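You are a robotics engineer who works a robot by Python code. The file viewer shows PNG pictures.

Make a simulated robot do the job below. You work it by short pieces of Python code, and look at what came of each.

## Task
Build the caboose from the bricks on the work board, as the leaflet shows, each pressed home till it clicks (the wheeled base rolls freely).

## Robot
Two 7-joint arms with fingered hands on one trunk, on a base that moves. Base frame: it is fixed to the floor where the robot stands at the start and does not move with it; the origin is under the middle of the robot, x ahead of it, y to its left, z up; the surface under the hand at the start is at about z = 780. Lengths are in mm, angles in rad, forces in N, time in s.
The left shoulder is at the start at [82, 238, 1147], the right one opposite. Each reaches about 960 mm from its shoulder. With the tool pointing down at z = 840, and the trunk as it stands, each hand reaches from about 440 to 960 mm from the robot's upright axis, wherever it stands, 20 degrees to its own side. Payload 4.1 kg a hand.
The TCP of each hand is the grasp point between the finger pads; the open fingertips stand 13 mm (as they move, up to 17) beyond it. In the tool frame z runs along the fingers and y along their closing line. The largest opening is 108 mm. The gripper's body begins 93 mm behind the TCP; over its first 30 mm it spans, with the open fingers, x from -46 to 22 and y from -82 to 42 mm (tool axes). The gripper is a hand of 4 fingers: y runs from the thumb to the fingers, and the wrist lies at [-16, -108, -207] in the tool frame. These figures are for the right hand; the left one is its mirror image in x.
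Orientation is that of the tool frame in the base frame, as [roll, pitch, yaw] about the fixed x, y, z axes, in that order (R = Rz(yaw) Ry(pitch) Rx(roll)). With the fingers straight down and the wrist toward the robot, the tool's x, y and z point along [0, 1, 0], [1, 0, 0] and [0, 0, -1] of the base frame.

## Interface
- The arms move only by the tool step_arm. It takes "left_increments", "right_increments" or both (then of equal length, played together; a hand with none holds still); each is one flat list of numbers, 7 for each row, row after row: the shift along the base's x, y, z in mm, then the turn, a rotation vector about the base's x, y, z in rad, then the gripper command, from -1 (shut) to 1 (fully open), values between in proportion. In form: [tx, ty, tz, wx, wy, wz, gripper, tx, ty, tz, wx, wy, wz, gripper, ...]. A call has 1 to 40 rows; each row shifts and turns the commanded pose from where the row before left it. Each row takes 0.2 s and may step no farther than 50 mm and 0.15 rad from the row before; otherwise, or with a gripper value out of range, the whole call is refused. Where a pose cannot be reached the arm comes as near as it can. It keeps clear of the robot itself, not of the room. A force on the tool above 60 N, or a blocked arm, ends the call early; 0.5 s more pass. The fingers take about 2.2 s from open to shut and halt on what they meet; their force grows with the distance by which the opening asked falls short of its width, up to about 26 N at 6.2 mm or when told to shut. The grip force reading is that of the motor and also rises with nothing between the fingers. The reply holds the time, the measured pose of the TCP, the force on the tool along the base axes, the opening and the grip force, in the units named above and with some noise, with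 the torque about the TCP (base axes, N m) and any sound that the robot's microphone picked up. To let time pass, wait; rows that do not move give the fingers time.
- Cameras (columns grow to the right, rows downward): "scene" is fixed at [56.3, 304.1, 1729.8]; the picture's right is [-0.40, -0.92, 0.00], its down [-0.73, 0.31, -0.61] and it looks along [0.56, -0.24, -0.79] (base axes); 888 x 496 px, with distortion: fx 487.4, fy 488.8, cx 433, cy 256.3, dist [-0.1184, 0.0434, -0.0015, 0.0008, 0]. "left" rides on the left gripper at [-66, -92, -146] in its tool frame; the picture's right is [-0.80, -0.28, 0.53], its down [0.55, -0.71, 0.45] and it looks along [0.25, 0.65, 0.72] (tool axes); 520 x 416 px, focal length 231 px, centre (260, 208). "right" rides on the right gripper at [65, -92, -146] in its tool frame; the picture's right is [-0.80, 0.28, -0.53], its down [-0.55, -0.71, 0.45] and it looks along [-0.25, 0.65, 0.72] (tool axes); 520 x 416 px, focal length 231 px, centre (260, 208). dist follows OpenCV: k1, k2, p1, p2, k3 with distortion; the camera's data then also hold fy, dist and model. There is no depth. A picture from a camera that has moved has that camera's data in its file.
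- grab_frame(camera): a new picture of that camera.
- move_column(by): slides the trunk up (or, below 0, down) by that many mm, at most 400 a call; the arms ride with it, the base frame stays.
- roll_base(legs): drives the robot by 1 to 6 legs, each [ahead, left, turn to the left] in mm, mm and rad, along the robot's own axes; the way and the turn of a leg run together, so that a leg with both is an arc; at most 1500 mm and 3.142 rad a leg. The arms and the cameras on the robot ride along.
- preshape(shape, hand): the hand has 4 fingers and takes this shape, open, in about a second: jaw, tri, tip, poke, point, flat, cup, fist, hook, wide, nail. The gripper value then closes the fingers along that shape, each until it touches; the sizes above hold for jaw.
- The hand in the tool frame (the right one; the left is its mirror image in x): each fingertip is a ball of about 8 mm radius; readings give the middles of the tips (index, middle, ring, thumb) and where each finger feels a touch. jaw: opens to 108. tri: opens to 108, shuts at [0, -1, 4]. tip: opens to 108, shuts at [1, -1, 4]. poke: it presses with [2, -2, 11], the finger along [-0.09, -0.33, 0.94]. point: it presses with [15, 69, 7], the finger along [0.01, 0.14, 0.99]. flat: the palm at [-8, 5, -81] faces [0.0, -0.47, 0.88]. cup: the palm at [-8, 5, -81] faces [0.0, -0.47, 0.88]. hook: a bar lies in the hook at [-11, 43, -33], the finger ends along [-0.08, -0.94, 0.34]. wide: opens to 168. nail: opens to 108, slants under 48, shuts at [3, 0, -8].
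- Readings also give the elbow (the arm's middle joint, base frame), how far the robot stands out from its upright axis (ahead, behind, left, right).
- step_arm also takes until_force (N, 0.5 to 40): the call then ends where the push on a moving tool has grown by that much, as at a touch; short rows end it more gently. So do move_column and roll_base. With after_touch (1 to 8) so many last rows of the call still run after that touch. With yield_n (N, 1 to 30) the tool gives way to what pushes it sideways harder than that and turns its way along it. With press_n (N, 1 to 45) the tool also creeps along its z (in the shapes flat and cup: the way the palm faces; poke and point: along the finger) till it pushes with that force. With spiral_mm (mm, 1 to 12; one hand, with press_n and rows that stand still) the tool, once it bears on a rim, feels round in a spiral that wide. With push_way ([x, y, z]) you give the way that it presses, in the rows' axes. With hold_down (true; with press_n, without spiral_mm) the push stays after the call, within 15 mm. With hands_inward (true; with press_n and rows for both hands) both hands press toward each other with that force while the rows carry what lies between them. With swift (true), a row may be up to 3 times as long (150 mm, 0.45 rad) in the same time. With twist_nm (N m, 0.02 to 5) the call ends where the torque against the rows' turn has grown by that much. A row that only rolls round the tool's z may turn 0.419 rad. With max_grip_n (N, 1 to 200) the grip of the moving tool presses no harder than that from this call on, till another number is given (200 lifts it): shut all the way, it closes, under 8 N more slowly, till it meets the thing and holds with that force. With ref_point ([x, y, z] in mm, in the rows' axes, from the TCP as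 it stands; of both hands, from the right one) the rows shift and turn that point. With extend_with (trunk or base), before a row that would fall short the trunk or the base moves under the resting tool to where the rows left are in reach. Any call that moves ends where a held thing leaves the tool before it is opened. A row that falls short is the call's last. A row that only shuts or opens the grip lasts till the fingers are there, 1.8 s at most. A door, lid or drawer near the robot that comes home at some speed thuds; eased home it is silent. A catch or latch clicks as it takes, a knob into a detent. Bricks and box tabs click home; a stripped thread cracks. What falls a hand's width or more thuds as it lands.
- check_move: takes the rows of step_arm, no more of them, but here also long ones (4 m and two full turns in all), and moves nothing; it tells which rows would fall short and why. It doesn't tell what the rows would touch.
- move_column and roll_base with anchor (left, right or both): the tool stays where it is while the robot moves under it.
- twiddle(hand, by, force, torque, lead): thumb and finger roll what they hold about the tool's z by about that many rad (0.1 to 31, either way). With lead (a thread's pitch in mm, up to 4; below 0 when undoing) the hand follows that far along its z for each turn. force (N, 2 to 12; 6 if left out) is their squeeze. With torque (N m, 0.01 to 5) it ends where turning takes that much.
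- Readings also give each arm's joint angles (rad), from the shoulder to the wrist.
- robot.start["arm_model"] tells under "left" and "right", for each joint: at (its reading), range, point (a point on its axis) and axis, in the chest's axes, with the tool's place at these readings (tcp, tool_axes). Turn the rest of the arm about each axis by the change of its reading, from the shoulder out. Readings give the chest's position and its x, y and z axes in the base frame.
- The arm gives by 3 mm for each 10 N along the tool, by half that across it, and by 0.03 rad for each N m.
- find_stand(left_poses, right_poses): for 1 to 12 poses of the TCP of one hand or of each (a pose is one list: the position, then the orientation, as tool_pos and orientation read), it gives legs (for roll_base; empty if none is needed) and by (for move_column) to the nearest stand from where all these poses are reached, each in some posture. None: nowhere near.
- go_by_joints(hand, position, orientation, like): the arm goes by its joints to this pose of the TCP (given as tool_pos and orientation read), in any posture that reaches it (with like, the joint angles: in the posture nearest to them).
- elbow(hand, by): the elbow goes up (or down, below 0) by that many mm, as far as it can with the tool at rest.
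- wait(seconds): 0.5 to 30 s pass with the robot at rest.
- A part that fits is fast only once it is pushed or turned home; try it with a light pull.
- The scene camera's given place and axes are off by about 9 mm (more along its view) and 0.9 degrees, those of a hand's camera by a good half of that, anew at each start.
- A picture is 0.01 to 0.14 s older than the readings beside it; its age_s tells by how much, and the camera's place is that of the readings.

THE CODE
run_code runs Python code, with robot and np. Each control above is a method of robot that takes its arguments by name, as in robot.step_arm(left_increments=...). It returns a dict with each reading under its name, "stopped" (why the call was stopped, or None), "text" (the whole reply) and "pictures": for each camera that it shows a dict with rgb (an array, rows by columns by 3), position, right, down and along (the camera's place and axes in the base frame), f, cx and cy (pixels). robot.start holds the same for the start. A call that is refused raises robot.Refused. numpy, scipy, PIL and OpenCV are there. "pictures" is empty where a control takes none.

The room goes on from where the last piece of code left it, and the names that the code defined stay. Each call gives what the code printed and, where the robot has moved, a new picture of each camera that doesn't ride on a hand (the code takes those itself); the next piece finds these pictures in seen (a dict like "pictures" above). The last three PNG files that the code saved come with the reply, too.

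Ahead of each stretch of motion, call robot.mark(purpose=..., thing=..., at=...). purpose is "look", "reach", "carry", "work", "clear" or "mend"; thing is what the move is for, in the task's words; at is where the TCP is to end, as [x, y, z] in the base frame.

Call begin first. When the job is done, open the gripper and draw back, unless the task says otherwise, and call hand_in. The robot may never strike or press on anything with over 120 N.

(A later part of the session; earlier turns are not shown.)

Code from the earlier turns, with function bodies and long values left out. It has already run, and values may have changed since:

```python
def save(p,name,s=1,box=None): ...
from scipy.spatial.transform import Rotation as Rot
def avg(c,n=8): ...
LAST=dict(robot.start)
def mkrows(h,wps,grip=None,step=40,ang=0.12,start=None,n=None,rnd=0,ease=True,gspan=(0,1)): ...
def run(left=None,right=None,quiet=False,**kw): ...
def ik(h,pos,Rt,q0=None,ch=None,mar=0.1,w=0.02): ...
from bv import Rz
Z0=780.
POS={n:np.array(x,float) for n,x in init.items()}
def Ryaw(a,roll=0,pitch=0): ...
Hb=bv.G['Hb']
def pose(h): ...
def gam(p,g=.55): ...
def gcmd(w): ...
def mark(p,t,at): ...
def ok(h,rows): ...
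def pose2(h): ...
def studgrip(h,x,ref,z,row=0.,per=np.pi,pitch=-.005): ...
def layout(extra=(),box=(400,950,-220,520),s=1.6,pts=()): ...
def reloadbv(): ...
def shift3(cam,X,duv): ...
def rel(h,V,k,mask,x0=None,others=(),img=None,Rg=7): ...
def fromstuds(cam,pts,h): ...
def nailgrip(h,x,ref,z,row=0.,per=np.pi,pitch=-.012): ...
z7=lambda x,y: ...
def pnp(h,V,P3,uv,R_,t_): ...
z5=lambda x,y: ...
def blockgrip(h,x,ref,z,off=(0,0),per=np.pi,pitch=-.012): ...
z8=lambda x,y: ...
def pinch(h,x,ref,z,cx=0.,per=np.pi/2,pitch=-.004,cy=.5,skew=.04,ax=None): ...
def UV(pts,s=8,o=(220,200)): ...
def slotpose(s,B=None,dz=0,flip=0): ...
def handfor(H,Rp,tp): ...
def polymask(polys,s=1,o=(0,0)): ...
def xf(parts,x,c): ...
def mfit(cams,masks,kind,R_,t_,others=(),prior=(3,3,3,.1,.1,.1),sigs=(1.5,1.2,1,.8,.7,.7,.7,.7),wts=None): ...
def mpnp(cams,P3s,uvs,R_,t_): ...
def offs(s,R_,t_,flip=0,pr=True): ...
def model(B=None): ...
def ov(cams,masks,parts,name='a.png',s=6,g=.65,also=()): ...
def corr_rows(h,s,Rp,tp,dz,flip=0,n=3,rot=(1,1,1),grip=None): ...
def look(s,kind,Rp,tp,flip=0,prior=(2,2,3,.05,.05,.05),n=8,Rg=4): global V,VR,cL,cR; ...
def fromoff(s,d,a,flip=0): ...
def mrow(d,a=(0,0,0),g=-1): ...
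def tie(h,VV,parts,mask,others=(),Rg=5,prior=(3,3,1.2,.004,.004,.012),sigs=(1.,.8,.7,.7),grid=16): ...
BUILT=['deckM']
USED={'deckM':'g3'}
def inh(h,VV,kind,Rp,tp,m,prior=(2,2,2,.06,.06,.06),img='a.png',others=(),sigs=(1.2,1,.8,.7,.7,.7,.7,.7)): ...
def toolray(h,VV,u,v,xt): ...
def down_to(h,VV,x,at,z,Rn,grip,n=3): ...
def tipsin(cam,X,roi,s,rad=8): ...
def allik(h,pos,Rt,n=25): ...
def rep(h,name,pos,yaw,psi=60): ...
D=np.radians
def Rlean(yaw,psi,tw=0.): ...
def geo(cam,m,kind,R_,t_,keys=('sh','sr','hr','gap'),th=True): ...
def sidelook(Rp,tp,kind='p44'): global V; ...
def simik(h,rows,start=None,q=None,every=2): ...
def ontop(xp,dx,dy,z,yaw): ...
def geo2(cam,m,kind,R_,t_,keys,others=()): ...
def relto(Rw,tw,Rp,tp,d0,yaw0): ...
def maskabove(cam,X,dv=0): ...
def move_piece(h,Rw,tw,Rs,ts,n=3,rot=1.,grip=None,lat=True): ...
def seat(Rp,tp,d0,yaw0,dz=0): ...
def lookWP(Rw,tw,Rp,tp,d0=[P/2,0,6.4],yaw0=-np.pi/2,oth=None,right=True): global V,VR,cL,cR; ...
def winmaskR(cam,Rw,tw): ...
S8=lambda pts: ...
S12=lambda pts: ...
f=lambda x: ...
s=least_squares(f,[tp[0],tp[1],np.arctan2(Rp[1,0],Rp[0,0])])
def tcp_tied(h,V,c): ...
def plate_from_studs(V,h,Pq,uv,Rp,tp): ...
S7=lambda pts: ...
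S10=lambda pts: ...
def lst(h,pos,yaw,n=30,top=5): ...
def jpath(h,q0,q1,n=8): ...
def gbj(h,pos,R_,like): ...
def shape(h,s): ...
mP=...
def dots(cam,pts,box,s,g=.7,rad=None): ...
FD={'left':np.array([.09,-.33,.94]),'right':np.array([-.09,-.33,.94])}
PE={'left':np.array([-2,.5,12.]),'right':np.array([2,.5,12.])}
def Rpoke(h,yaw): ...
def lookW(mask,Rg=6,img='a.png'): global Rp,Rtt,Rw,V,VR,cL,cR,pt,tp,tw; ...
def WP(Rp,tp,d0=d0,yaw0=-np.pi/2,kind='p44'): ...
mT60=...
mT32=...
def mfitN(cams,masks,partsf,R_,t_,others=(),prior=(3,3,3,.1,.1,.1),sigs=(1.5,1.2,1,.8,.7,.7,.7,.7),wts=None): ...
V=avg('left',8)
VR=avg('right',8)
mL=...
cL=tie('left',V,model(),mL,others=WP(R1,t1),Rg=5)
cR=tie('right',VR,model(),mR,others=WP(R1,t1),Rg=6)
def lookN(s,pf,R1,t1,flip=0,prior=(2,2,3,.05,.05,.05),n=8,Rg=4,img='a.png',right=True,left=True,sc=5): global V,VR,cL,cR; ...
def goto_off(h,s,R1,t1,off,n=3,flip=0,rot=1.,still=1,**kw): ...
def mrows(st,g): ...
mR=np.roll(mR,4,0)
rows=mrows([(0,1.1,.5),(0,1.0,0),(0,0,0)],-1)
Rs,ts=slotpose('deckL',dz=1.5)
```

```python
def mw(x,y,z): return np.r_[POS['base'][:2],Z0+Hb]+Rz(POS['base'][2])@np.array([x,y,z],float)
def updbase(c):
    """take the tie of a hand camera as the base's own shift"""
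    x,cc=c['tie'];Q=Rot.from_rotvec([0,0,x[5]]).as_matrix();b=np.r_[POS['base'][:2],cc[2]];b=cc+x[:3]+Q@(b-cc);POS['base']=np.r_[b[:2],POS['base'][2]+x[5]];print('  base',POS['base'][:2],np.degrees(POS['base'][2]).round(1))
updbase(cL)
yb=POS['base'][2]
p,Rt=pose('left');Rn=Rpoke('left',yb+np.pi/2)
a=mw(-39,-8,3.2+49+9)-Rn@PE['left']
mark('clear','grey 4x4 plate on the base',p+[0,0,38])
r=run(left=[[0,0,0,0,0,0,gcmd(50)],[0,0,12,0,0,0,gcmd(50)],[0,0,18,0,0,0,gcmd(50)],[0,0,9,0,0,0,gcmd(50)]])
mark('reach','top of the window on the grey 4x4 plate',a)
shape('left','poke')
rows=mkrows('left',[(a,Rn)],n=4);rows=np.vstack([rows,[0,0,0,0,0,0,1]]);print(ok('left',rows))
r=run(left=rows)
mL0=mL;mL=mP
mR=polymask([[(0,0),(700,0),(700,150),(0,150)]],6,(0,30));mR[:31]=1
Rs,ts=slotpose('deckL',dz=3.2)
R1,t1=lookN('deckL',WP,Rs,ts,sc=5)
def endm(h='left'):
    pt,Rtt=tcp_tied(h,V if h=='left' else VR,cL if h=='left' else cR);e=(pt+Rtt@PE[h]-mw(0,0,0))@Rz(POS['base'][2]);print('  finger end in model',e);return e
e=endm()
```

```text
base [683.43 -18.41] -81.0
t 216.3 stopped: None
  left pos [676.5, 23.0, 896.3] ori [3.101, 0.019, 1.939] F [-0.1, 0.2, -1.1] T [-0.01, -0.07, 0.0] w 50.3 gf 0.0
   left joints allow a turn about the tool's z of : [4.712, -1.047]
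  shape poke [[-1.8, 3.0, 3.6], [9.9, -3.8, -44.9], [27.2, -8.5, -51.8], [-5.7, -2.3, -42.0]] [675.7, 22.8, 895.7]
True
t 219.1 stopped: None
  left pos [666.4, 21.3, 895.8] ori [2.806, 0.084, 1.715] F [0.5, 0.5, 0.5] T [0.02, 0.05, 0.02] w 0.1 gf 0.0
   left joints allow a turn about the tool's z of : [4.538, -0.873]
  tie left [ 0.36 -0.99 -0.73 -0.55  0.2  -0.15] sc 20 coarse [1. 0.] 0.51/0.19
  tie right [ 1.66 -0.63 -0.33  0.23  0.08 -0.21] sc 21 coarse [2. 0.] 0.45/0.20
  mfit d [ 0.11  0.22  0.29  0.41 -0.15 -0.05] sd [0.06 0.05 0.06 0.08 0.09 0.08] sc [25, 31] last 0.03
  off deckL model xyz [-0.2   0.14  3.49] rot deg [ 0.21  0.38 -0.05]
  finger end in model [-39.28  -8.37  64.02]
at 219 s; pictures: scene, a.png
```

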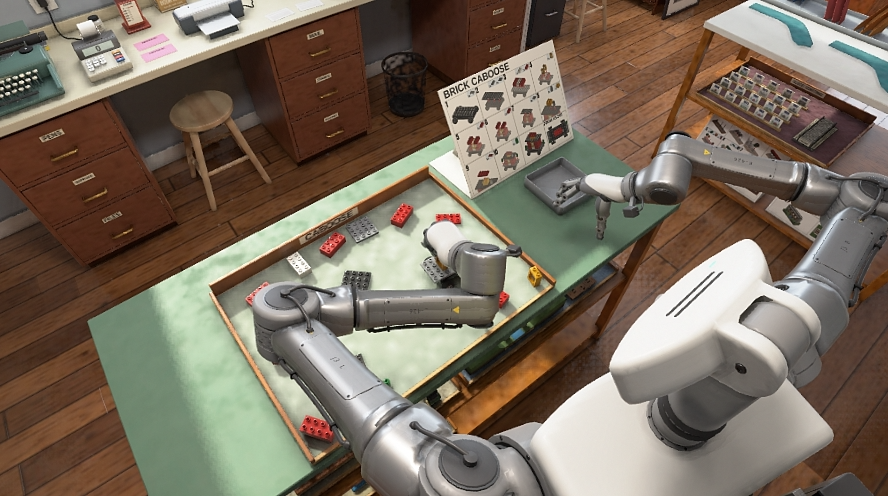

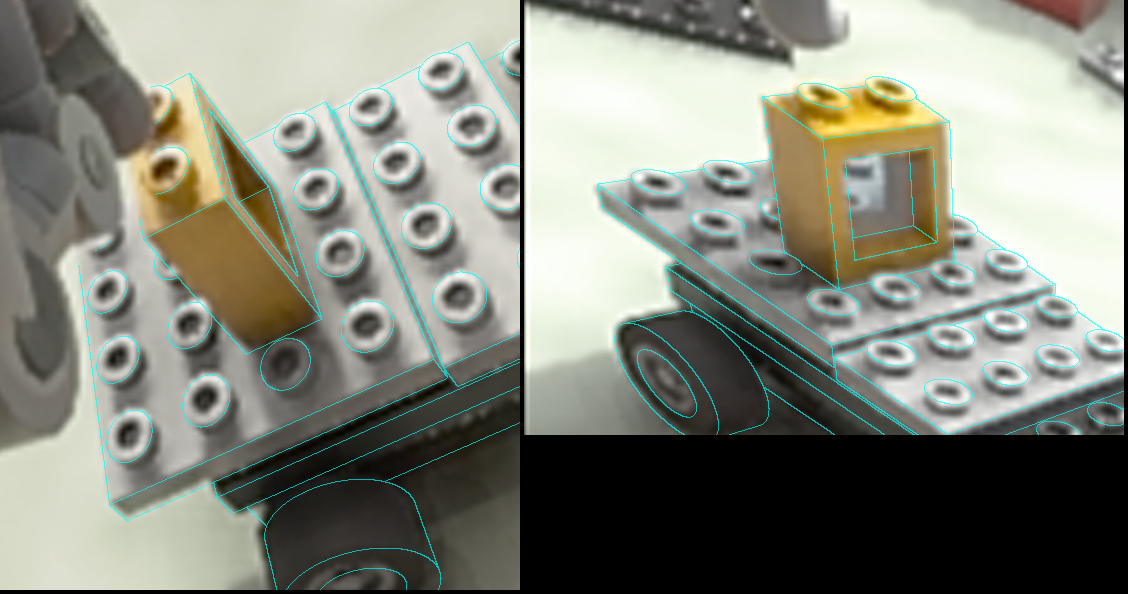

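```python
mark('work','grey 4x4 plate onto the base',mw(-39,-8,49)-Rn@PE['left'])
r=run(left=mrows([(0,.8,-6),(0,0,-5)],1))
r=run(left=mrows([(0,0,0)]*7,1),press_n=45,push_way=[0,0,-1])
Rs,ts=slotpose('deckL',dz=1)
R1,t1=lookN('deckL',WP,Rs,ts,sc=5);e=endm()
```

```text
t 220.0 stopped: None
  left pos [668.2, 22.9, 886.0] ori [2.808, 0.082, 1.717] F [0.0, -0.9, 0.8] T [0.0, -0.04, -0.02] w 0.1 gf 0.1
   left_touch : [[-2.5, -3.9, 8.7], None, None, None]
   left joints allow a turn about the tool's z of : [4.538, -0.873]
t 221.5 stopped: None
  left pos [666.0, 21.2, 880.4] ori [2.786, 0.102, 1.711] F [-1.6, -0.2, 44.5] T [-0.14, -0.02, 0.03] w 0.1 gf 0.1
   left_mean force : [-0.91, -0.31, 27.52]
   left_touch : [[-2.1, -1.7, 7.3], None, None, None]
   right_mean force : [0.07, 0.1, 0.15]
   left joints allow a turn about the tool's z of : [4.712, -0.873]
  tie left [ 2.04 -4.49 -0.72 -0.69  0.02 -0.21] sc 19 coarse [ 4. -3.] 0.47/0.17
  tie right [ 1.15 -2.46 -0.26  0.08  0.18 -0.11] sc 20 coarse [2. 1.] 0.48/0.20
  mfit d [ 0.13  0.28  0.78  0.93 -2.89 -0.12] sd [0.06 0.05 0.06 0.1  0.1  0.08] sc [22, 27] last 0.01
  off deckL model xyz [-0.26  0.17  1.78] rot deg [ 3.    0.47 -0.12]
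  finger end in model [-39.82  -8.42  48.17]
at 222 s; pictures: scene, a.png
```

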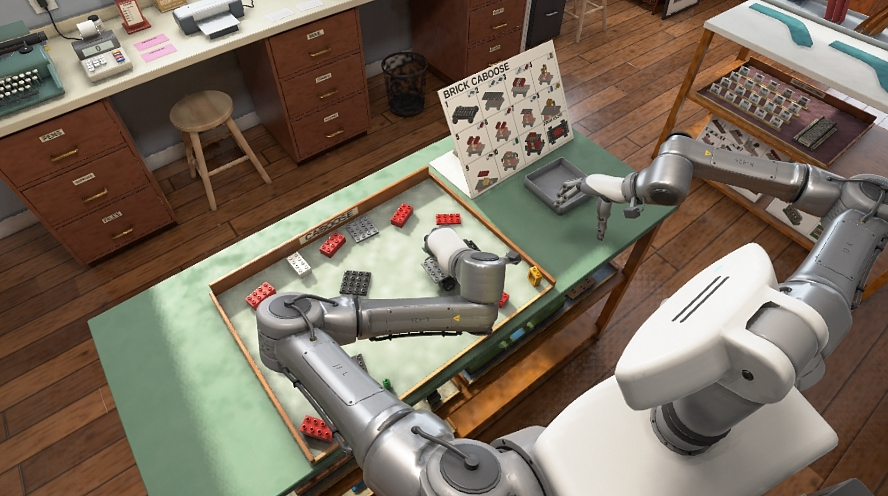

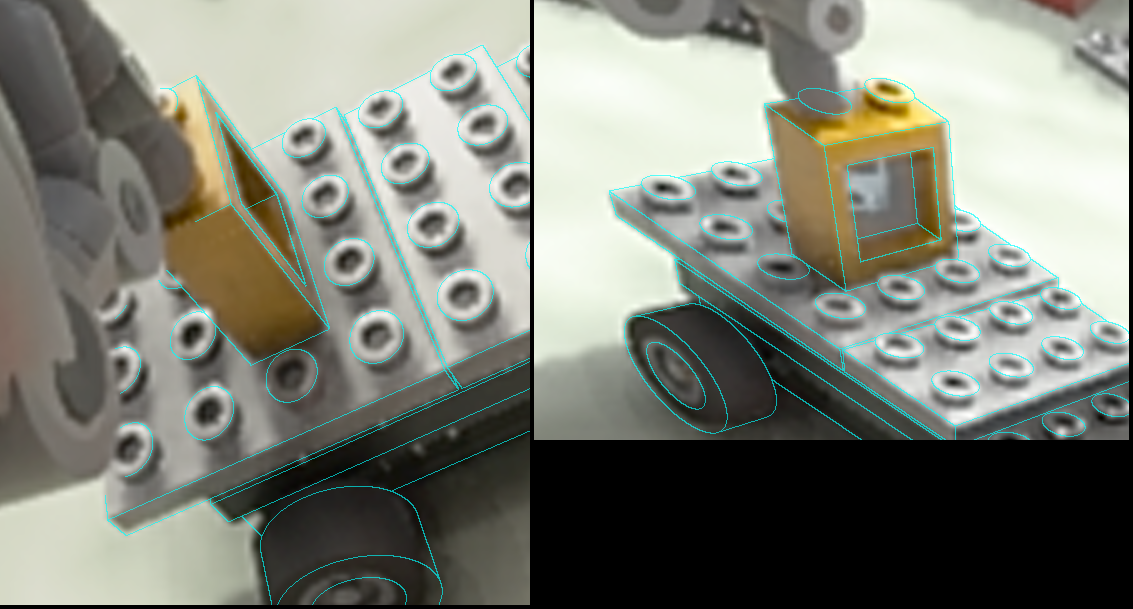

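```python
r=run(left=mrows([(0,0,15),(0,1,14),(0,8,2),(0,6,0),(0,0,0)],1))
R1,t1=lookN('deckL',WP,R1,t1,sc=5);e=endm()
```

```text
t 222.7 stopped: None
  left pos [683.4, 24.7, 891.1] ori [2.807, 0.087, 1.716] F [0.1, -1.1, -0.9] T [0.0, -0.04, 0.0] w 0.1 gf 0.0
   left joints allow a turn about the tool's z of : [4.712, -0.873]
  tie left [ 0.75  0.56 -0.43 -0.55 -0.03 -0.12] sc 20 coarse [-1.  0.] 0.49/0.19
  tie right [ 0.76  1.95  0.    0.17  0.17 -0.17] sc 20 coarse [ 0. -1.] 0.48/0.20
  mfit d [ 0.15  0.13  0.05  0.21 -0.21  0.05] sd [0.05 0.05 0.06 0.08 0.08 0.06] sc [22, 26] last 0.01
  off deckL model xyz [-0.36  0.34  1.83] rot deg [ 3.24  0.65 -0.08]
  finger end in model [-39.18   8.64  58.38]
at 223 s; pictures: scene, a.png
```

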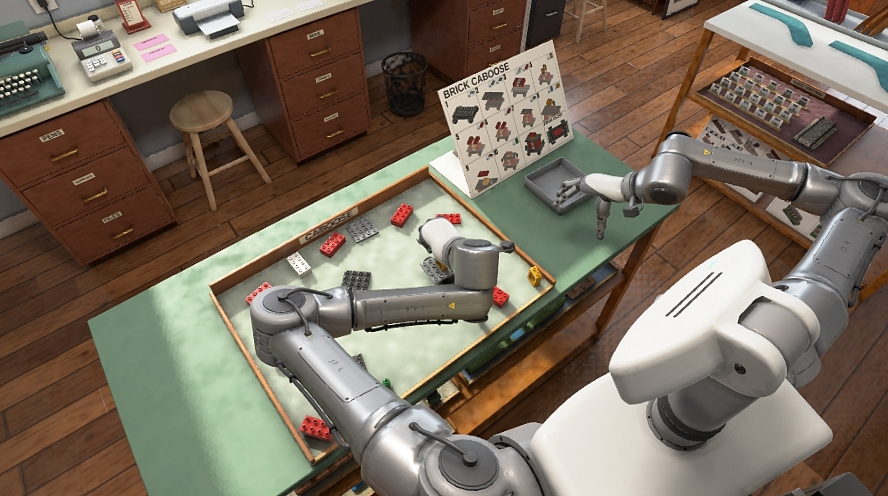

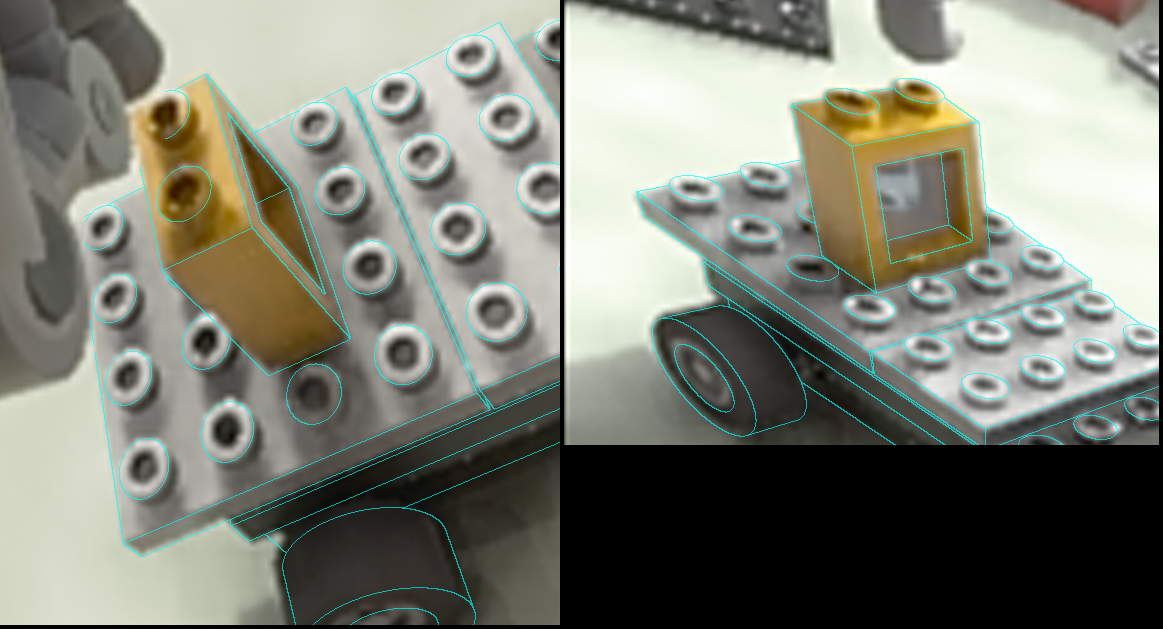

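```python
r=run(left=mrows([(0,0,-6)],1))
r=run(left=mrows([(0,0,0),(0,0,0),(0,1,0),(0,1.5,0),(0,1.5,0),(0,1,0),(0,0,0),(0,0,0),(0,0,0)],1),press_n=45,push_way=[0,0,-1])
Rs,ts=slotpose('deckL',dz=.5)
R1,t1=lookN('deckL',WP,Rs,ts,sc=5);e=endm()
```

```text
t 223.5 stopped: None
  left pos [682.9, 25.4, 884.7] ori [2.807, 0.087, 1.715] F [-0.8, 0.4, 0.0] T [-0.02, 0.0, -0.01] w 0.1 gf 0.1
   left_touch : [[-1.8, -0.6, 10.2], None, None, None]
   left joints allow a turn about the tool's z of : [4.712, -0.873]
t 225.8 stopped: None
  left pos [686.5, 21.6, 879.4] ori [2.787, 0.102, 1.711] F [-2.7, 0.1, 44.1] T [-0.17, -0.02, 0.02] w 0.1 gf 0.1
   left_mean force : [-0.31, -0.13, 44.51]
   left_touch : [[-2.1, -1.3, 6.5], None, None, None]
   right_mean force : [0.2, 0.06, 0.13]
   left joints allow a turn about the tool's z of : [4.887, -1.047]
   heard : click
  tie left [ 1.32 -2.02 -0.57 -0.62 -0.06 -0.26] sc 18 coarse [ 2. -2.] 0.58/0.29
  tie right [ 2.74 -0.96 -0.72  0.12  0.16 -0.17] sc 21 coarse [3. 0.] 0.39/0.23
  mfit d [ 0.13  0.64 -0.47  0.83  0.15  0.07] sd [0.05 0.04 0.06 0.07 0.08 0.06] sc [20, 26] last 0.01
  off deckL model xyz [-0.62  0.23  0.03] rot deg [-0.02  0.84  0.07]
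  finger end in model [-38.83  11.82  47.22]
at 226 s; pictures: scene, a.png
```

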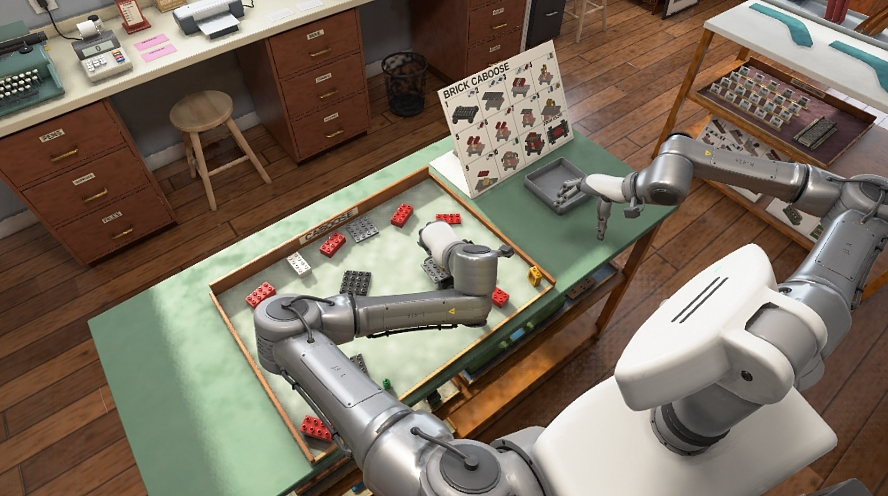

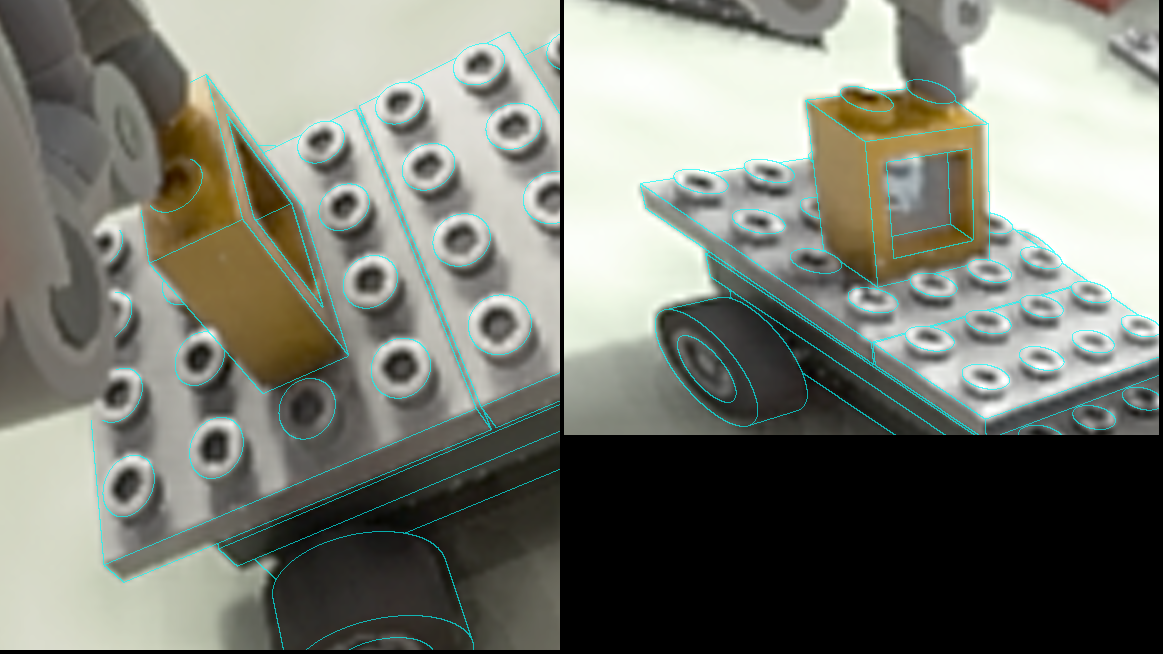

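```python
BUILT.append('deckL');USED.append('g2') if isinstance(USED,list) else USED.add('g2')
print(USED)
yb=POS['base'][2]
RnR=Rot.from_rotvec(Rz(yb)@[0,D(4),0]).as_matrix()@Rpoke('right',yb+np.pi)
print('finger dir in model',(RnR@FD['right'])@Rz(yb))
aR=mw(8,-8,10.6+12)-RnR@PE['right']
pR,RtR=pose('right')
rowsR=mkrows('right',[(aR+[0,-25,25],Rot.from_rotvec([0,0,-.15]).as_matrix()@RnR),(aR,RnR)],step=35,ang=.13,rnd=1,grip=1)
print(len(rowsR),aR,ok('right',rowsR));simik('right',rowsR)
s=allik('right',aR,RnR,30);s.sort(key=lambda a:-a[0])
for m,q,el,_ in s[:8]: print('%.2f'%m,q.round(2),el.round())
```

```text
Traceback (most recent call last):
  File "code187", line 1, in <module>
    BUILT.append('deckL');USED.append('g2') if isinstance(USED,list) else USED.add('g2')
                                                                          ^^^^^^^^
AttributeError: 'dict' object has no attribute 'add'
at 226 s; pictures: none, as the robot has not moved
```

```python
print(USED,BUILT)
USED['deckL']='g2'
yb=POS['base'][2]
RnR=Rot.from_rotvec(Rz(yb)@[0,D(4),0]).as_matrix()@Rpoke('right',yb+np.pi)
print('finger dir in model',(RnR@FD['right'])@Rz(yb))
aR=mw(8,-8,10.6+12)-RnR@PE['right']
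pR,RtR=pose('right')
rowsR=mkrows('right',[(aR+[0,-25,25],Rot.from_rotvec([0,0,-.15]).as_matrix()@RnR),(aR,RnR)],step=35,ang=.13,rnd=1,grip=1)
print(len(rowsR),aR,ok('right',rowsR));simik('right',rowsR)
s=allik('right',aR,RnR,30);s.sort(key=lambda a:-a[0])
for m,q,el,_ in s[:8]: print('%.2f'%m,q.round(2),el.round())
```

```text
{'deckM': 'g3'} ['deckM', 'deckL']
finger dir in model [-0.07 -0.   -1.  ]
13 [680.61 -32.17 854.68] True
0 [ 0.73  1.47 -0.76  2.02 -1.84  0.75 -2.63] 0.0 el [ 271. -602. 1141.]
2 [ 1.22  1.47 -1.45  1.95 -1.59  0.39 -2.9 ] 2.0 el [ 313. -581. 1202.]
4 [ 1.7   1.31 -2.09  1.93 -1.58  0.03 -2.9 ] 10.4 el [ 373. -527. 1270.]
6 [ 1.97  0.96 -2.44  1.71 -2.33 -0.49 -2.01] 0.0 el [ 444. -414. 1332.]
8 [ 1.91  0.83 -2.39  1.55 -2.43 -0.68 -2.  ] 0.0 el [ 475. -376. 1309.]
10 [ 1.83  0.69 -2.32  1.35 -2.53 -0.88 -2.01] 0.0 el [ 502. -333. 1277.]
12 [ 1.77  0.57 -2.29  1.18 -2.62 -1.02 -1.99] 0.0 el [ 519. -294. 1242.]
  end q [ 1.77  0.57 -2.29  1.18 -2.62 -1.02 -1.99] margin 0.25 max step 0.88
0.99 [ 1.15  0.74 -1.4   1.19 -0.51  1.02  1.57] [ 477. -410. 1061.]
0.95 [ 1.11  0.72 -1.3   1.17 -0.61  1.06  1.62] [ 473. -408. 1045.]
0.93 [ 1.27  0.77 -1.63  1.24 -0.28  0.95  1.43] [ 486. -409. 1098.]
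0.92 [ 1.08  0.71 -1.24  1.16 -0.67  1.08  1.64] [ 471. -406. 1036.]
0.90 [ 1.05  0.69 -1.18  1.15 -0.73  1.11  1.67] [ 468. -404. 1026.]
0.85 [ 1.01  0.66 -1.07  1.13 -0.83  1.16  1.71] [ 464. -399. 1010.]
0.82 [ 1.33  0.78 -1.74  1.26 -0.16  0.92  1.36] [ 490. -406. 1116.]
0.79 [ 0.96  0.62 -0.94  1.11 -0.95  1.22  1.76] [ 460. -391.  992.]
at 226 s; pictures: scene
```

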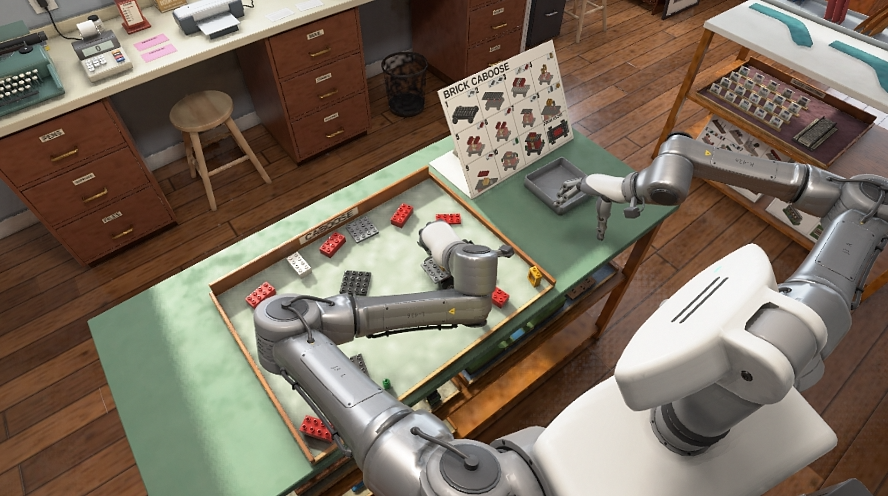

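```python
q0=np.array(LAST['right_joint angles'])
hov=aR+[0,-30,35]
for like in ([1.77,.57,-2.29,1.18,-2.62,-1.02,-1.99],[1.0,.7,-.8,1.5,1.9,-1.0,-.8],[1.15,.74,-1.4,1.19,-.51,1.02,1.57]):
    q1,e1,e2=ik('right',hov,RnR,np.array(like));print(q1.round(2),round(e1,2));jpath('right',q0,q1,6)
```

```text
[ 1.83  0.64 -2.31  1.22 -2.63 -1.07 -1.98] 0.0
   0.00 [ 607. -290.  923.] z [ 0.09  0.16 -0.98] el [ 262. -605. 1151.]
   0.17 [ 676. -225.  913.] z [ 0.22  0.33 -0.92] el [ 320. -581. 1132.]
   0.33 [ 717. -152.  906.] z [ 0.29  0.48 -0.83] el [ 378. -544. 1132.]
   0.50 [728. -84. 900.] z [ 0.27  0.59 -0.77] el [ 431. -497. 1148.]
   0.67 [714. -37. 890.] z [ 0.16  0.64 -0.75] el [ 473. -441. 1179.]
   0.83 [691. -28. 883.] z [-0.    0.58 -0.81] el [ 499. -379. 1221.]
   1.00 [676. -64. 893.] z [-0.15  0.38 -0.91] el [ 508. -315. 1270.]
[ 0.97  0.73 -0.74  1.53  2.07 -1.23 -0.95] 0.0
   0.00 [ 607. -290.  923.] z [ 0.09  0.16 -0.98] el [ 262. -605. 1151.]
   0.17 [ 626. -156. 1066.] z [-0.04  0.9  -0.44] el [ 297. -590. 1120.]
   0.33 [ 718. -173. 1214.] z [0.19 0.89 0.41] el [ 332. -569. 1092.]
   0.50 [ 843. -265. 1214.] z [0.7  0.31 0.64] el [ 366. -542. 1068.]
   0.67 [ 906. -288. 1064.] z [ 0.99 -0.1   0.03] el [ 398. -509. 1048.]
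   0.83 [ 839. -193.  910.] z [ 0.66  0.05 -0.75] el [ 427. -471. 1032.]
   1.00 [676. -64. 893.] z [-0.15  0.38 -0.91] el [ 452. -428. 1020.]
[ 1.18  0.82 -1.38  1.24 -0.5   1.07  1.59] 0.0
   0.00 [ 607. -290.  923.] z [ 0.09  0.16 -0.98] el [ 262. -605. 1151.]
   0.17 [ 622. -232.  923.] z [-0.08  0.68 -0.73] el [ 298. -590. 1126.]
   0.33 [ 656. -191.  927.] z [ 0.12  0.93 -0.36] el [ 335. -570. 1107.]
   0.50 [ 690. -165.  914.] z [ 0.46  0.85 -0.26] el [ 372. -543. 1093.]
   0.67 [ 703. -140.  890.] z [ 0.6   0.62 -0.5 ] el [ 408. -511. 1085.]
   0.83 [ 693. -107.  877.] z [ 0.36  0.43 -0.83] el [ 440. -474. 1081.]
   1.00 [676. -64. 893.] z [-0.15  0.38 -0.91] el [ 469. -434. 1083.]
at 226 s; pictures: none, as the robot has not moved
```

```python
Rw,tw=WP(*slotpose('deckL'))[1][1:]
RnL=Ryaw(yb+np.pi/2);atL=tw+[0,0,29]
p,Rt=pose('left')
mark('reach','window (handle) on the deck',atL)
p0=p+[0,0,-22]
rows=mkrows('left',[(p+[0,0,12],Rt),(np.r_[atL[:2],893],RnL)],n=6,start=(p0,Rt));print(rows[:,:3].round(1).tolist())
r=run(left=rows)
shape('left','tip');shape('right','poke')
mark('reach','middle of the deck, to hold the car down',aR)
hov=aR+[0,-110,45]
q1,e1,e2=ik('right',hov,RnR,np.array([1.77,.57,-2.29,1.18,-2.62,-1.02,-1.99]));print(q1.round(2));jpath('right',q0,q1,6)
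```

```text
[[0.0, 0.0, 17.3], [-1.0, -0.2, 17.0], [-2.1, -0.5, 0.6], [-2.1, -0.5, 0.6], [-2.1, -0.5, 0.6], [-0.9, -0.2, 0.3]]
t 228.1 stopped: None
  left pos [680.6, 25.6, 892.1] ori [-3.122, -0.018, 1.724] F [0.1, 0.8, 0.3] T [0.0, 0.0, 0.03] w 0.1 gf 0.0
   left joints allow a turn about the tool's z of : [4.363, -1.222]
  shape tip [[0.6, 56.9, 3.4], [10.0, -4.4, -50.4], [27.2, -8.4, -59.4], [7.2, -57.6, 2.6]] [680.5, 25.5, 891.9]
  shape poke [[2.2, 5.6, 5.3], [-10.3, -3.9, -48.3], [-27.0, -6.1, -55.7], [6.1, -0.4, -41.2]] [613.4, -289.5, 919.6]
[ 1.83  0.77 -2.36  1.25 -2.68 -1.17 -2.02]
   0.00 [ 612. -290.  921.] z [ 0.08  0.16 -0.98] el [ 268. -605. 1150.]
   0.17 [ 681. -234.  911.] z [ 0.23  0.32 -0.92] el [ 320. -584. 1137.]
   0.33 [ 722. -174.  905.] z [ 0.31  0.45 -0.83] el [ 373. -552. 1139.]
   0.50 [ 733. -119.  899.] z [ 0.3   0.56 -0.77] el [ 421. -513. 1156.]
   0.67 [719. -86. 891.] z [ 0.2   0.62 -0.76] el [ 461. -466. 1187.]
   0.83 [695. -92. 886.] z [ 0.02  0.58 -0.82] el [ 487. -415. 1229.]
   1.00 [ 676. -144.  903.] z [-0.15  0.38 -0.91] el [ 498. -361. 1279.]
at 231 s; pictures: scene
```

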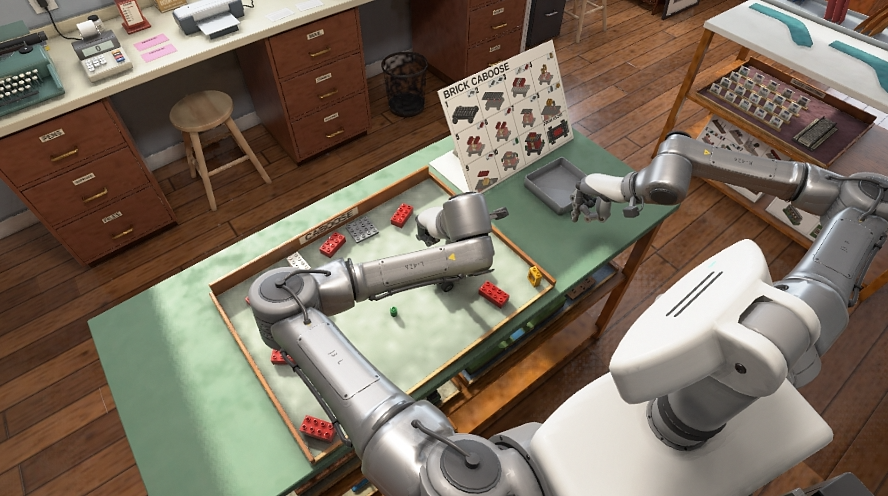

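```python
r=gbj('right',hov,RnR,q1)
rowsR=mkrows('right',[(aR+[0,-20,16],RnR),(aR,RnR)],n=6,rnd=1,grip=1)
rowsL=mkrows('left',[(atL+[0,0,9],RnL)],n=6,grip=gcmd(50),gspan=(0,.7))
rowsR=np.vstack([rowsR,[0,0,0,0,0,0,1]]);rowsL=np.vstack([rowsL,np.r_[np.zeros(6),gcmd(50)]])
print(robot.check_move(left_increments=[float(x) for x in rowsL.ravel()],right_increments=[float(x) for x in rowsR.ravel()])['text'][:600])
r=run(left=rowsL,right=rowsR);print(LAST['left_fingertips'])
V=avg('left',8);VR=avg('right',8)
save(gam(V,.7),'a.png',2);save(gam(VR,.7),'b.png',2)
```

```text
t 233.5 stopped: None
  right pos [682.1, -142.1, 899.6] ori [2.734, -0.094, -2.964] F [0.6, -0.8, 0.0] T [-0.02, 0.01, 0.01] w 0.0 gf 0.0
  q [1.829, 0.785, -2.334, 1.253, -2.707, -1.159, -1.995]
every row is in reach
left fingertips at the last pose, as now bent (base frame): [[735.0, 28.0, 863.0], [671.0, 29.0, 918.0], [665.0, 45.0, 926.0], [616.0, 16.0, 865.0]]
right fingertips at the last pose, as now bent (base frame): [[676.0, -31.0, 851.0], [698.0, -54.0, 898.0], [716.0, -57.0, 903.0], [681.0, -54.0, 894.0]]
t 235.8 stopped: None
  left pos [677.6, 19.1, 867.7] ori [-3.139, 0.009, 1.723] F [0.2, 0.4, 0.4] T [0.01, -0.01, -0.04] w 51.4 gf 0.1
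  right pos [680.3, -31.6, 854.1] ori [2.733, -0.087, -2.955] F [0.8, -0.4, 0.0] T [0.0, 0.01, -0.04] w 0.0 gf 0.1
   left joints allow a turn about the tool's z of : [4.538, -1.222]
   right joints allow a turn about the tool's z of : [1.745, -1.396]
[[0.6, 33.0, 3.3], [9.6, -4.3, -50.9], [26.5, -8.6, -60.3], [2.9, -34.1, 2.9]]
at 236 s; pictures: scene, a.png, b.png
```

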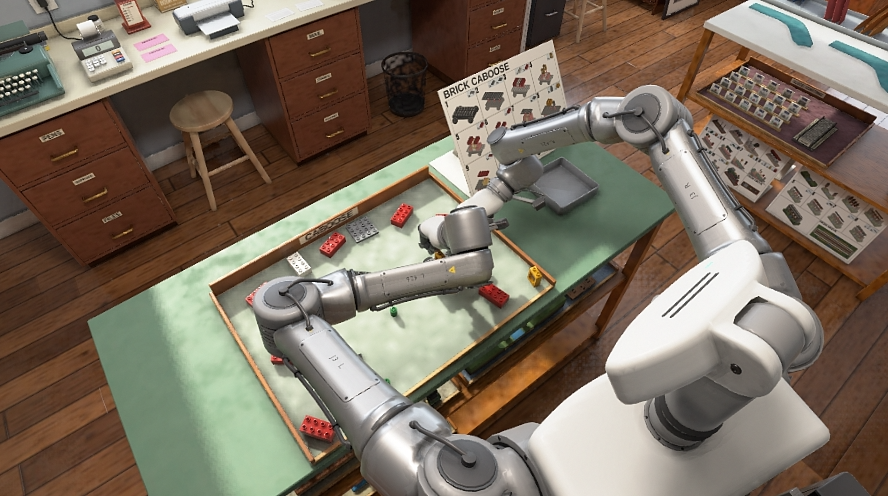

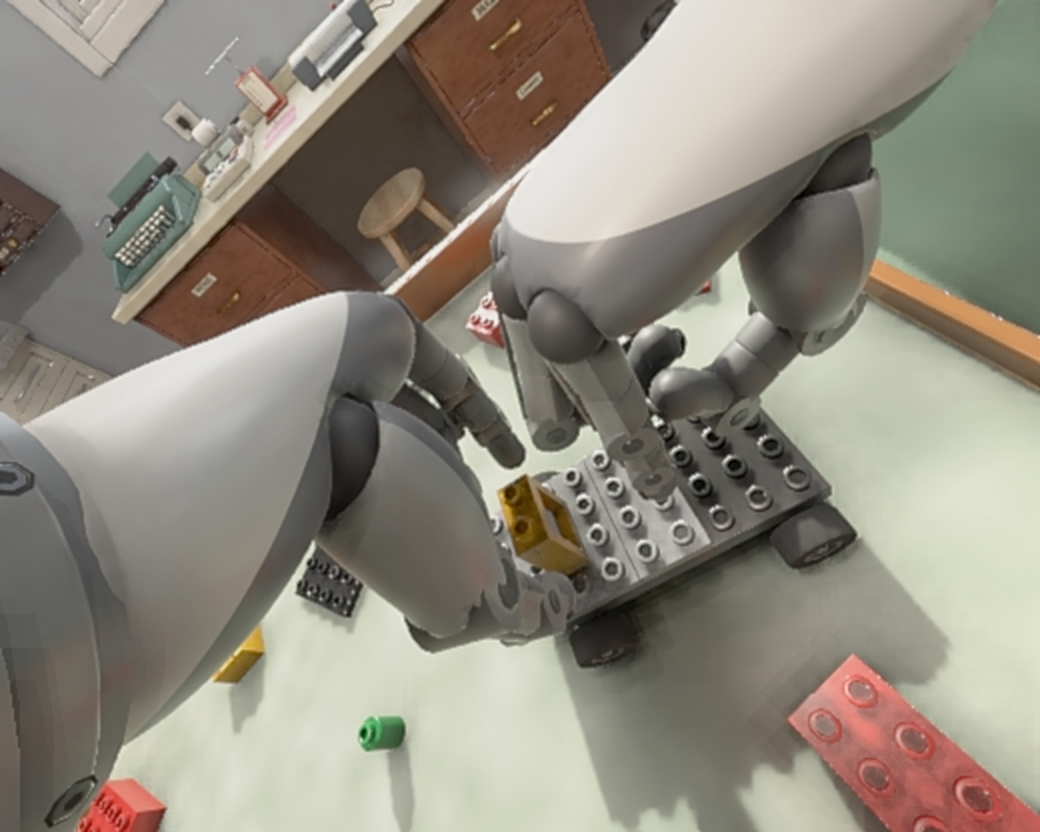

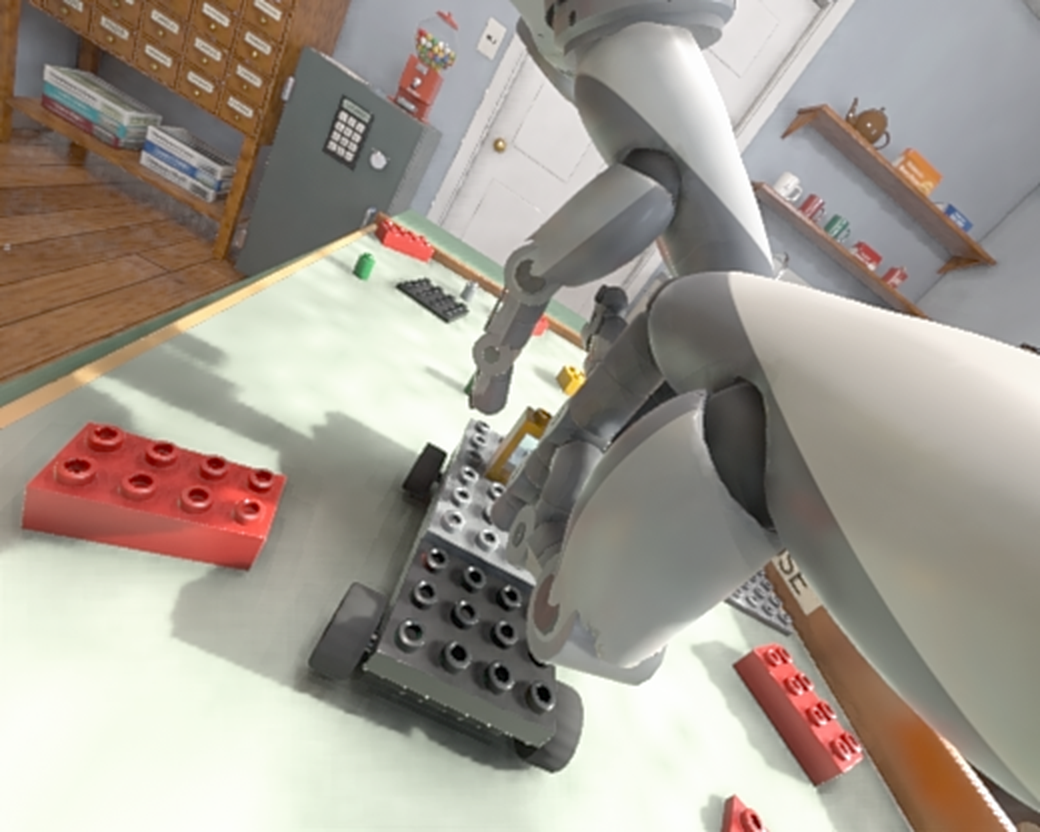

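```python
mLx=mT60|polymask([[(490,230),(760,0),(1000,0),(870,330),(760,430),(680,440),(675,500),(635,500),(600,450),(530,450)]],2)
mPR=polymask([[(1040,330),(740,265),(650,290),(540,440),(488,510),(525,560),(528,650),(660,690),(780,570),(1040,800)]],2)
Wd=[('win',Rw,tw)]
cL=tie('left',V,model()+Wd,mLx,Rg=6);cR=tie('right',VR,model()+Wd,mPR,Rg=6)
pt,Rtt=tcp_tied('left',V,cL);print('window in left tool',(tw-pt)@Rtt,np.degrees(Rot.from_matrix(RnL@Rtt.T).as_rotvec()))
e=endm('right')
ov([cL,cR],[mLx,mPR],model()+Wd,s=3)
```

```text
tie left [-0.65  0.11  0.13 -0.06  0.19  0.05] sc 18 coarse [0. 1.] 0.47/0.17
  tie right [-0.53  2.02 -0.78  0.11 -0.   -0.14] sc 20 coarse [ 0. -1.] 0.42/0.19
window in left tool [ 3.34  0.61 39.58] [0.47 0.21 0.29]
  finger end in model [10.   -8.55 21.27]
at 236 s; pictures: a.png
```

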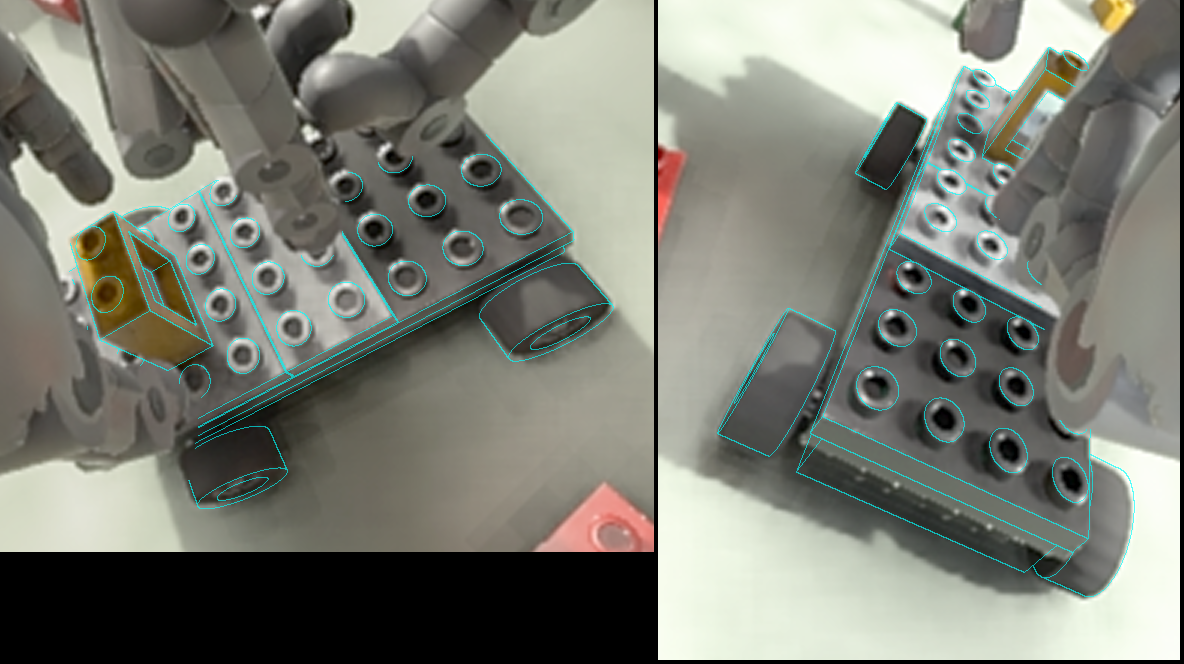

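```python
dv=Rtt@((tw-pt)@Rtt-np.array([1,-.5,28]))
rowsL=[np.r_[dv*.55,0,0,0,gcmd(46)],np.r_[dv*.45,0,0,0,gcmd(42)]]
rowsR=mrows([(-3.5,.5,-5),(-1,0,-5)],1)
mark('work','car, held down while the window is pulled off',aR+[0,0,-12])
r=run(left=rowsL,right=rowsR)
r=run(right=mrows([(0,0,0)]*5,1),press_n=30,push_way=[0,0,-1],hold_down=True)
V=avg('left',8);VR=avg('right',8)
mLx=mT32|polymask([[(490,230),(760,0),(1000,0),(870,330),(780,470),(700,470),(690,530),(635,530),(600,470),(530,450)]],2)
cL=tie('left',V,model()+Wd,mLx,Rg=6);cR=tie('right',VR,model()+Wd,mPR,Rg=6)
pt,Rtt=tcp_tied('left',V,cL);print('window in left tool',(tw-pt)@Rtt,np.degrees(Rot.from_matrix(RnL@Rtt.T).as_rotvec()),LAST['left_fingertips'])
e=endm('right')
ov([cL,cR],[mLx,mPR],model()+Wd,s=3)
```

```text
t 236.7 stopped: None
  left pos [677.8, 20.8, 855.2] ori [-3.139, 0.009, 1.723] F [0.1, 0.0, 0.4] T [-0.03, -0.02, 0.01] w 44.6 gf 0.1
  right pos [679.1, -28.0, 843.1] ori [2.729, -0.088, -2.955] F [-0.1, 0.0, 0.0] T [0.02, 0.04, 0.0] w 0.0 gf 0.1
   right_touch : [[2.0, -2.3, 10.1], None, None, None]
   left joints allow a turn about the tool's z of : [1.396, -1.222]
   right joints allow a turn about the tool's z of : [1.745, -1.396]
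t 238.2 stopped: None
  right pos [678.4, -27.6, 840.7] ori [2.718, -0.086, -2.953] F [-3.5, -1.8, 30.5] T [0.23, 0.06, 0.03] w 0.0 gf 0.0
   left_mean force : [-0.1, -0.15, 0.05]
   right_mean force : [-1.61, -0.27, 21.16]
   right_still pressing with : 30
   right_touch : [[0.5, 4.9, 8.9], None, None, None]
   right joints allow a turn about the tool's z of : [1.745, -1.396]
  tie left [ 2.23 -5.98 -0.49 -0.02 -0.23  0.17] sc 19 coarse [ 6. -5.] 0.23/0.09
  tie right [-1.31  8.33  0.81  1.12 -0.3  -0.15] sc 18 coarse [ 1. -5.] 0.13/0.12
window in left tool [-7.04  2.26 28.01] [ 0.39 -0.18  0.4 ] [[0.0, 28.9, 5.2], [9.6, -4.3, -50.9], [27.0, -7.4, -60.4], [2.4, -29.1, 2.8]]
  finger end in model [10.63 -8.96  7.89]
at 238 s; pictures: scene, a.png
```

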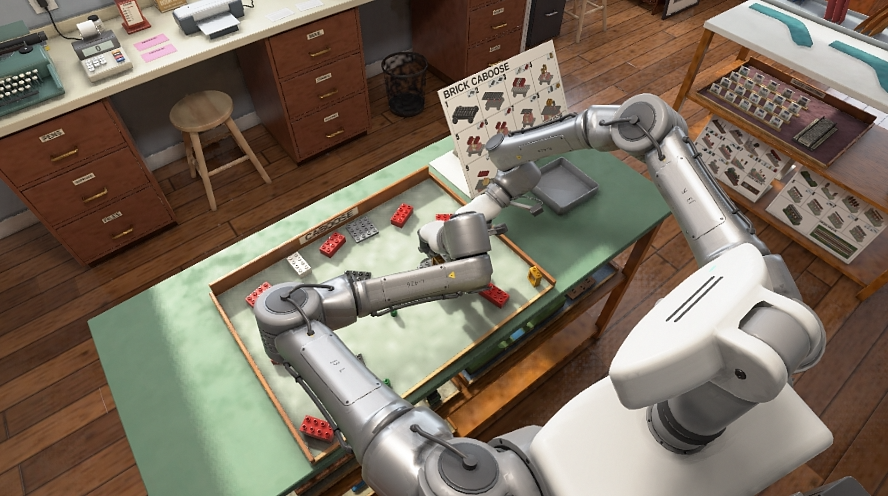

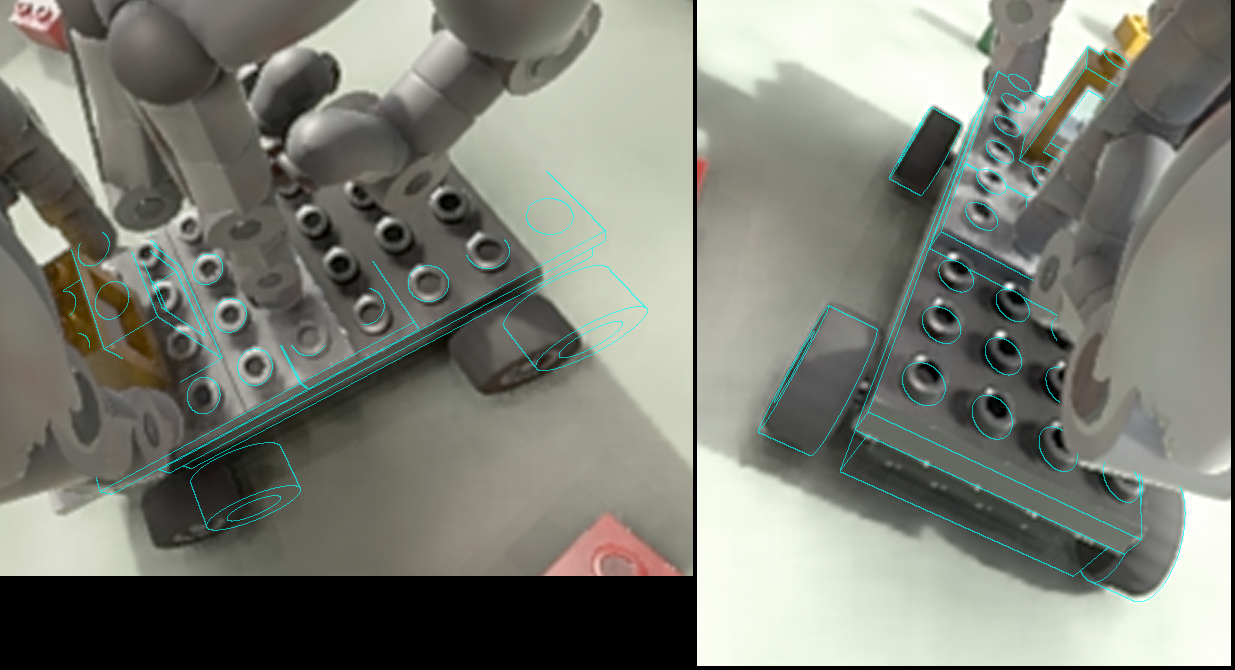

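```python
updbase(cR)
Rw,tw=WP(*slotpose('deckL'))[1][1:];Wd=[('win',Rw,tw)]
V=avg('left',8);VR=avg('right',8)
cL=tie('left',V,model()+Wd,mLx,Rg=6);cR=tie('right',VR,model()+Wd,mPR,Rg=4)
pt,Rtt=tcp_tied('left',V,cL);print('window in left tool',(tw-pt)@Rtt,np.degrees(Rot.from_matrix(RnL@Rtt.T).as_rotvec()),LAST['left_fingertips'])
e=endm('right')
ov([cL,cR],[mLx,mPR],model()+Wd,s=3)
```

```text
base [682.06 -10.08] -81.1
  tie left [ 1.25  1.19 -0.4  -0.08 -0.42 -0.01] sc 15 coarse [-2. -1.] 0.35/0.16
  tie right [ 0.04  2.66  0.42  0.34 -0.17 -0.12] sc 17 coarse [ 1. -2.] 0.35/0.14
window in left tool [ 8.62  2.48 27.83] [ 0.33 -0.36  0.22] [[0.0, 28.9, 5.2], [9.6, -4.3, -50.9], [27.0, -7.4, -60.4], [2.4, -29.1, 2.8]]
  finger end in model [13.19 -9.3   7.82]
at 238 s; pictures: a.png
```

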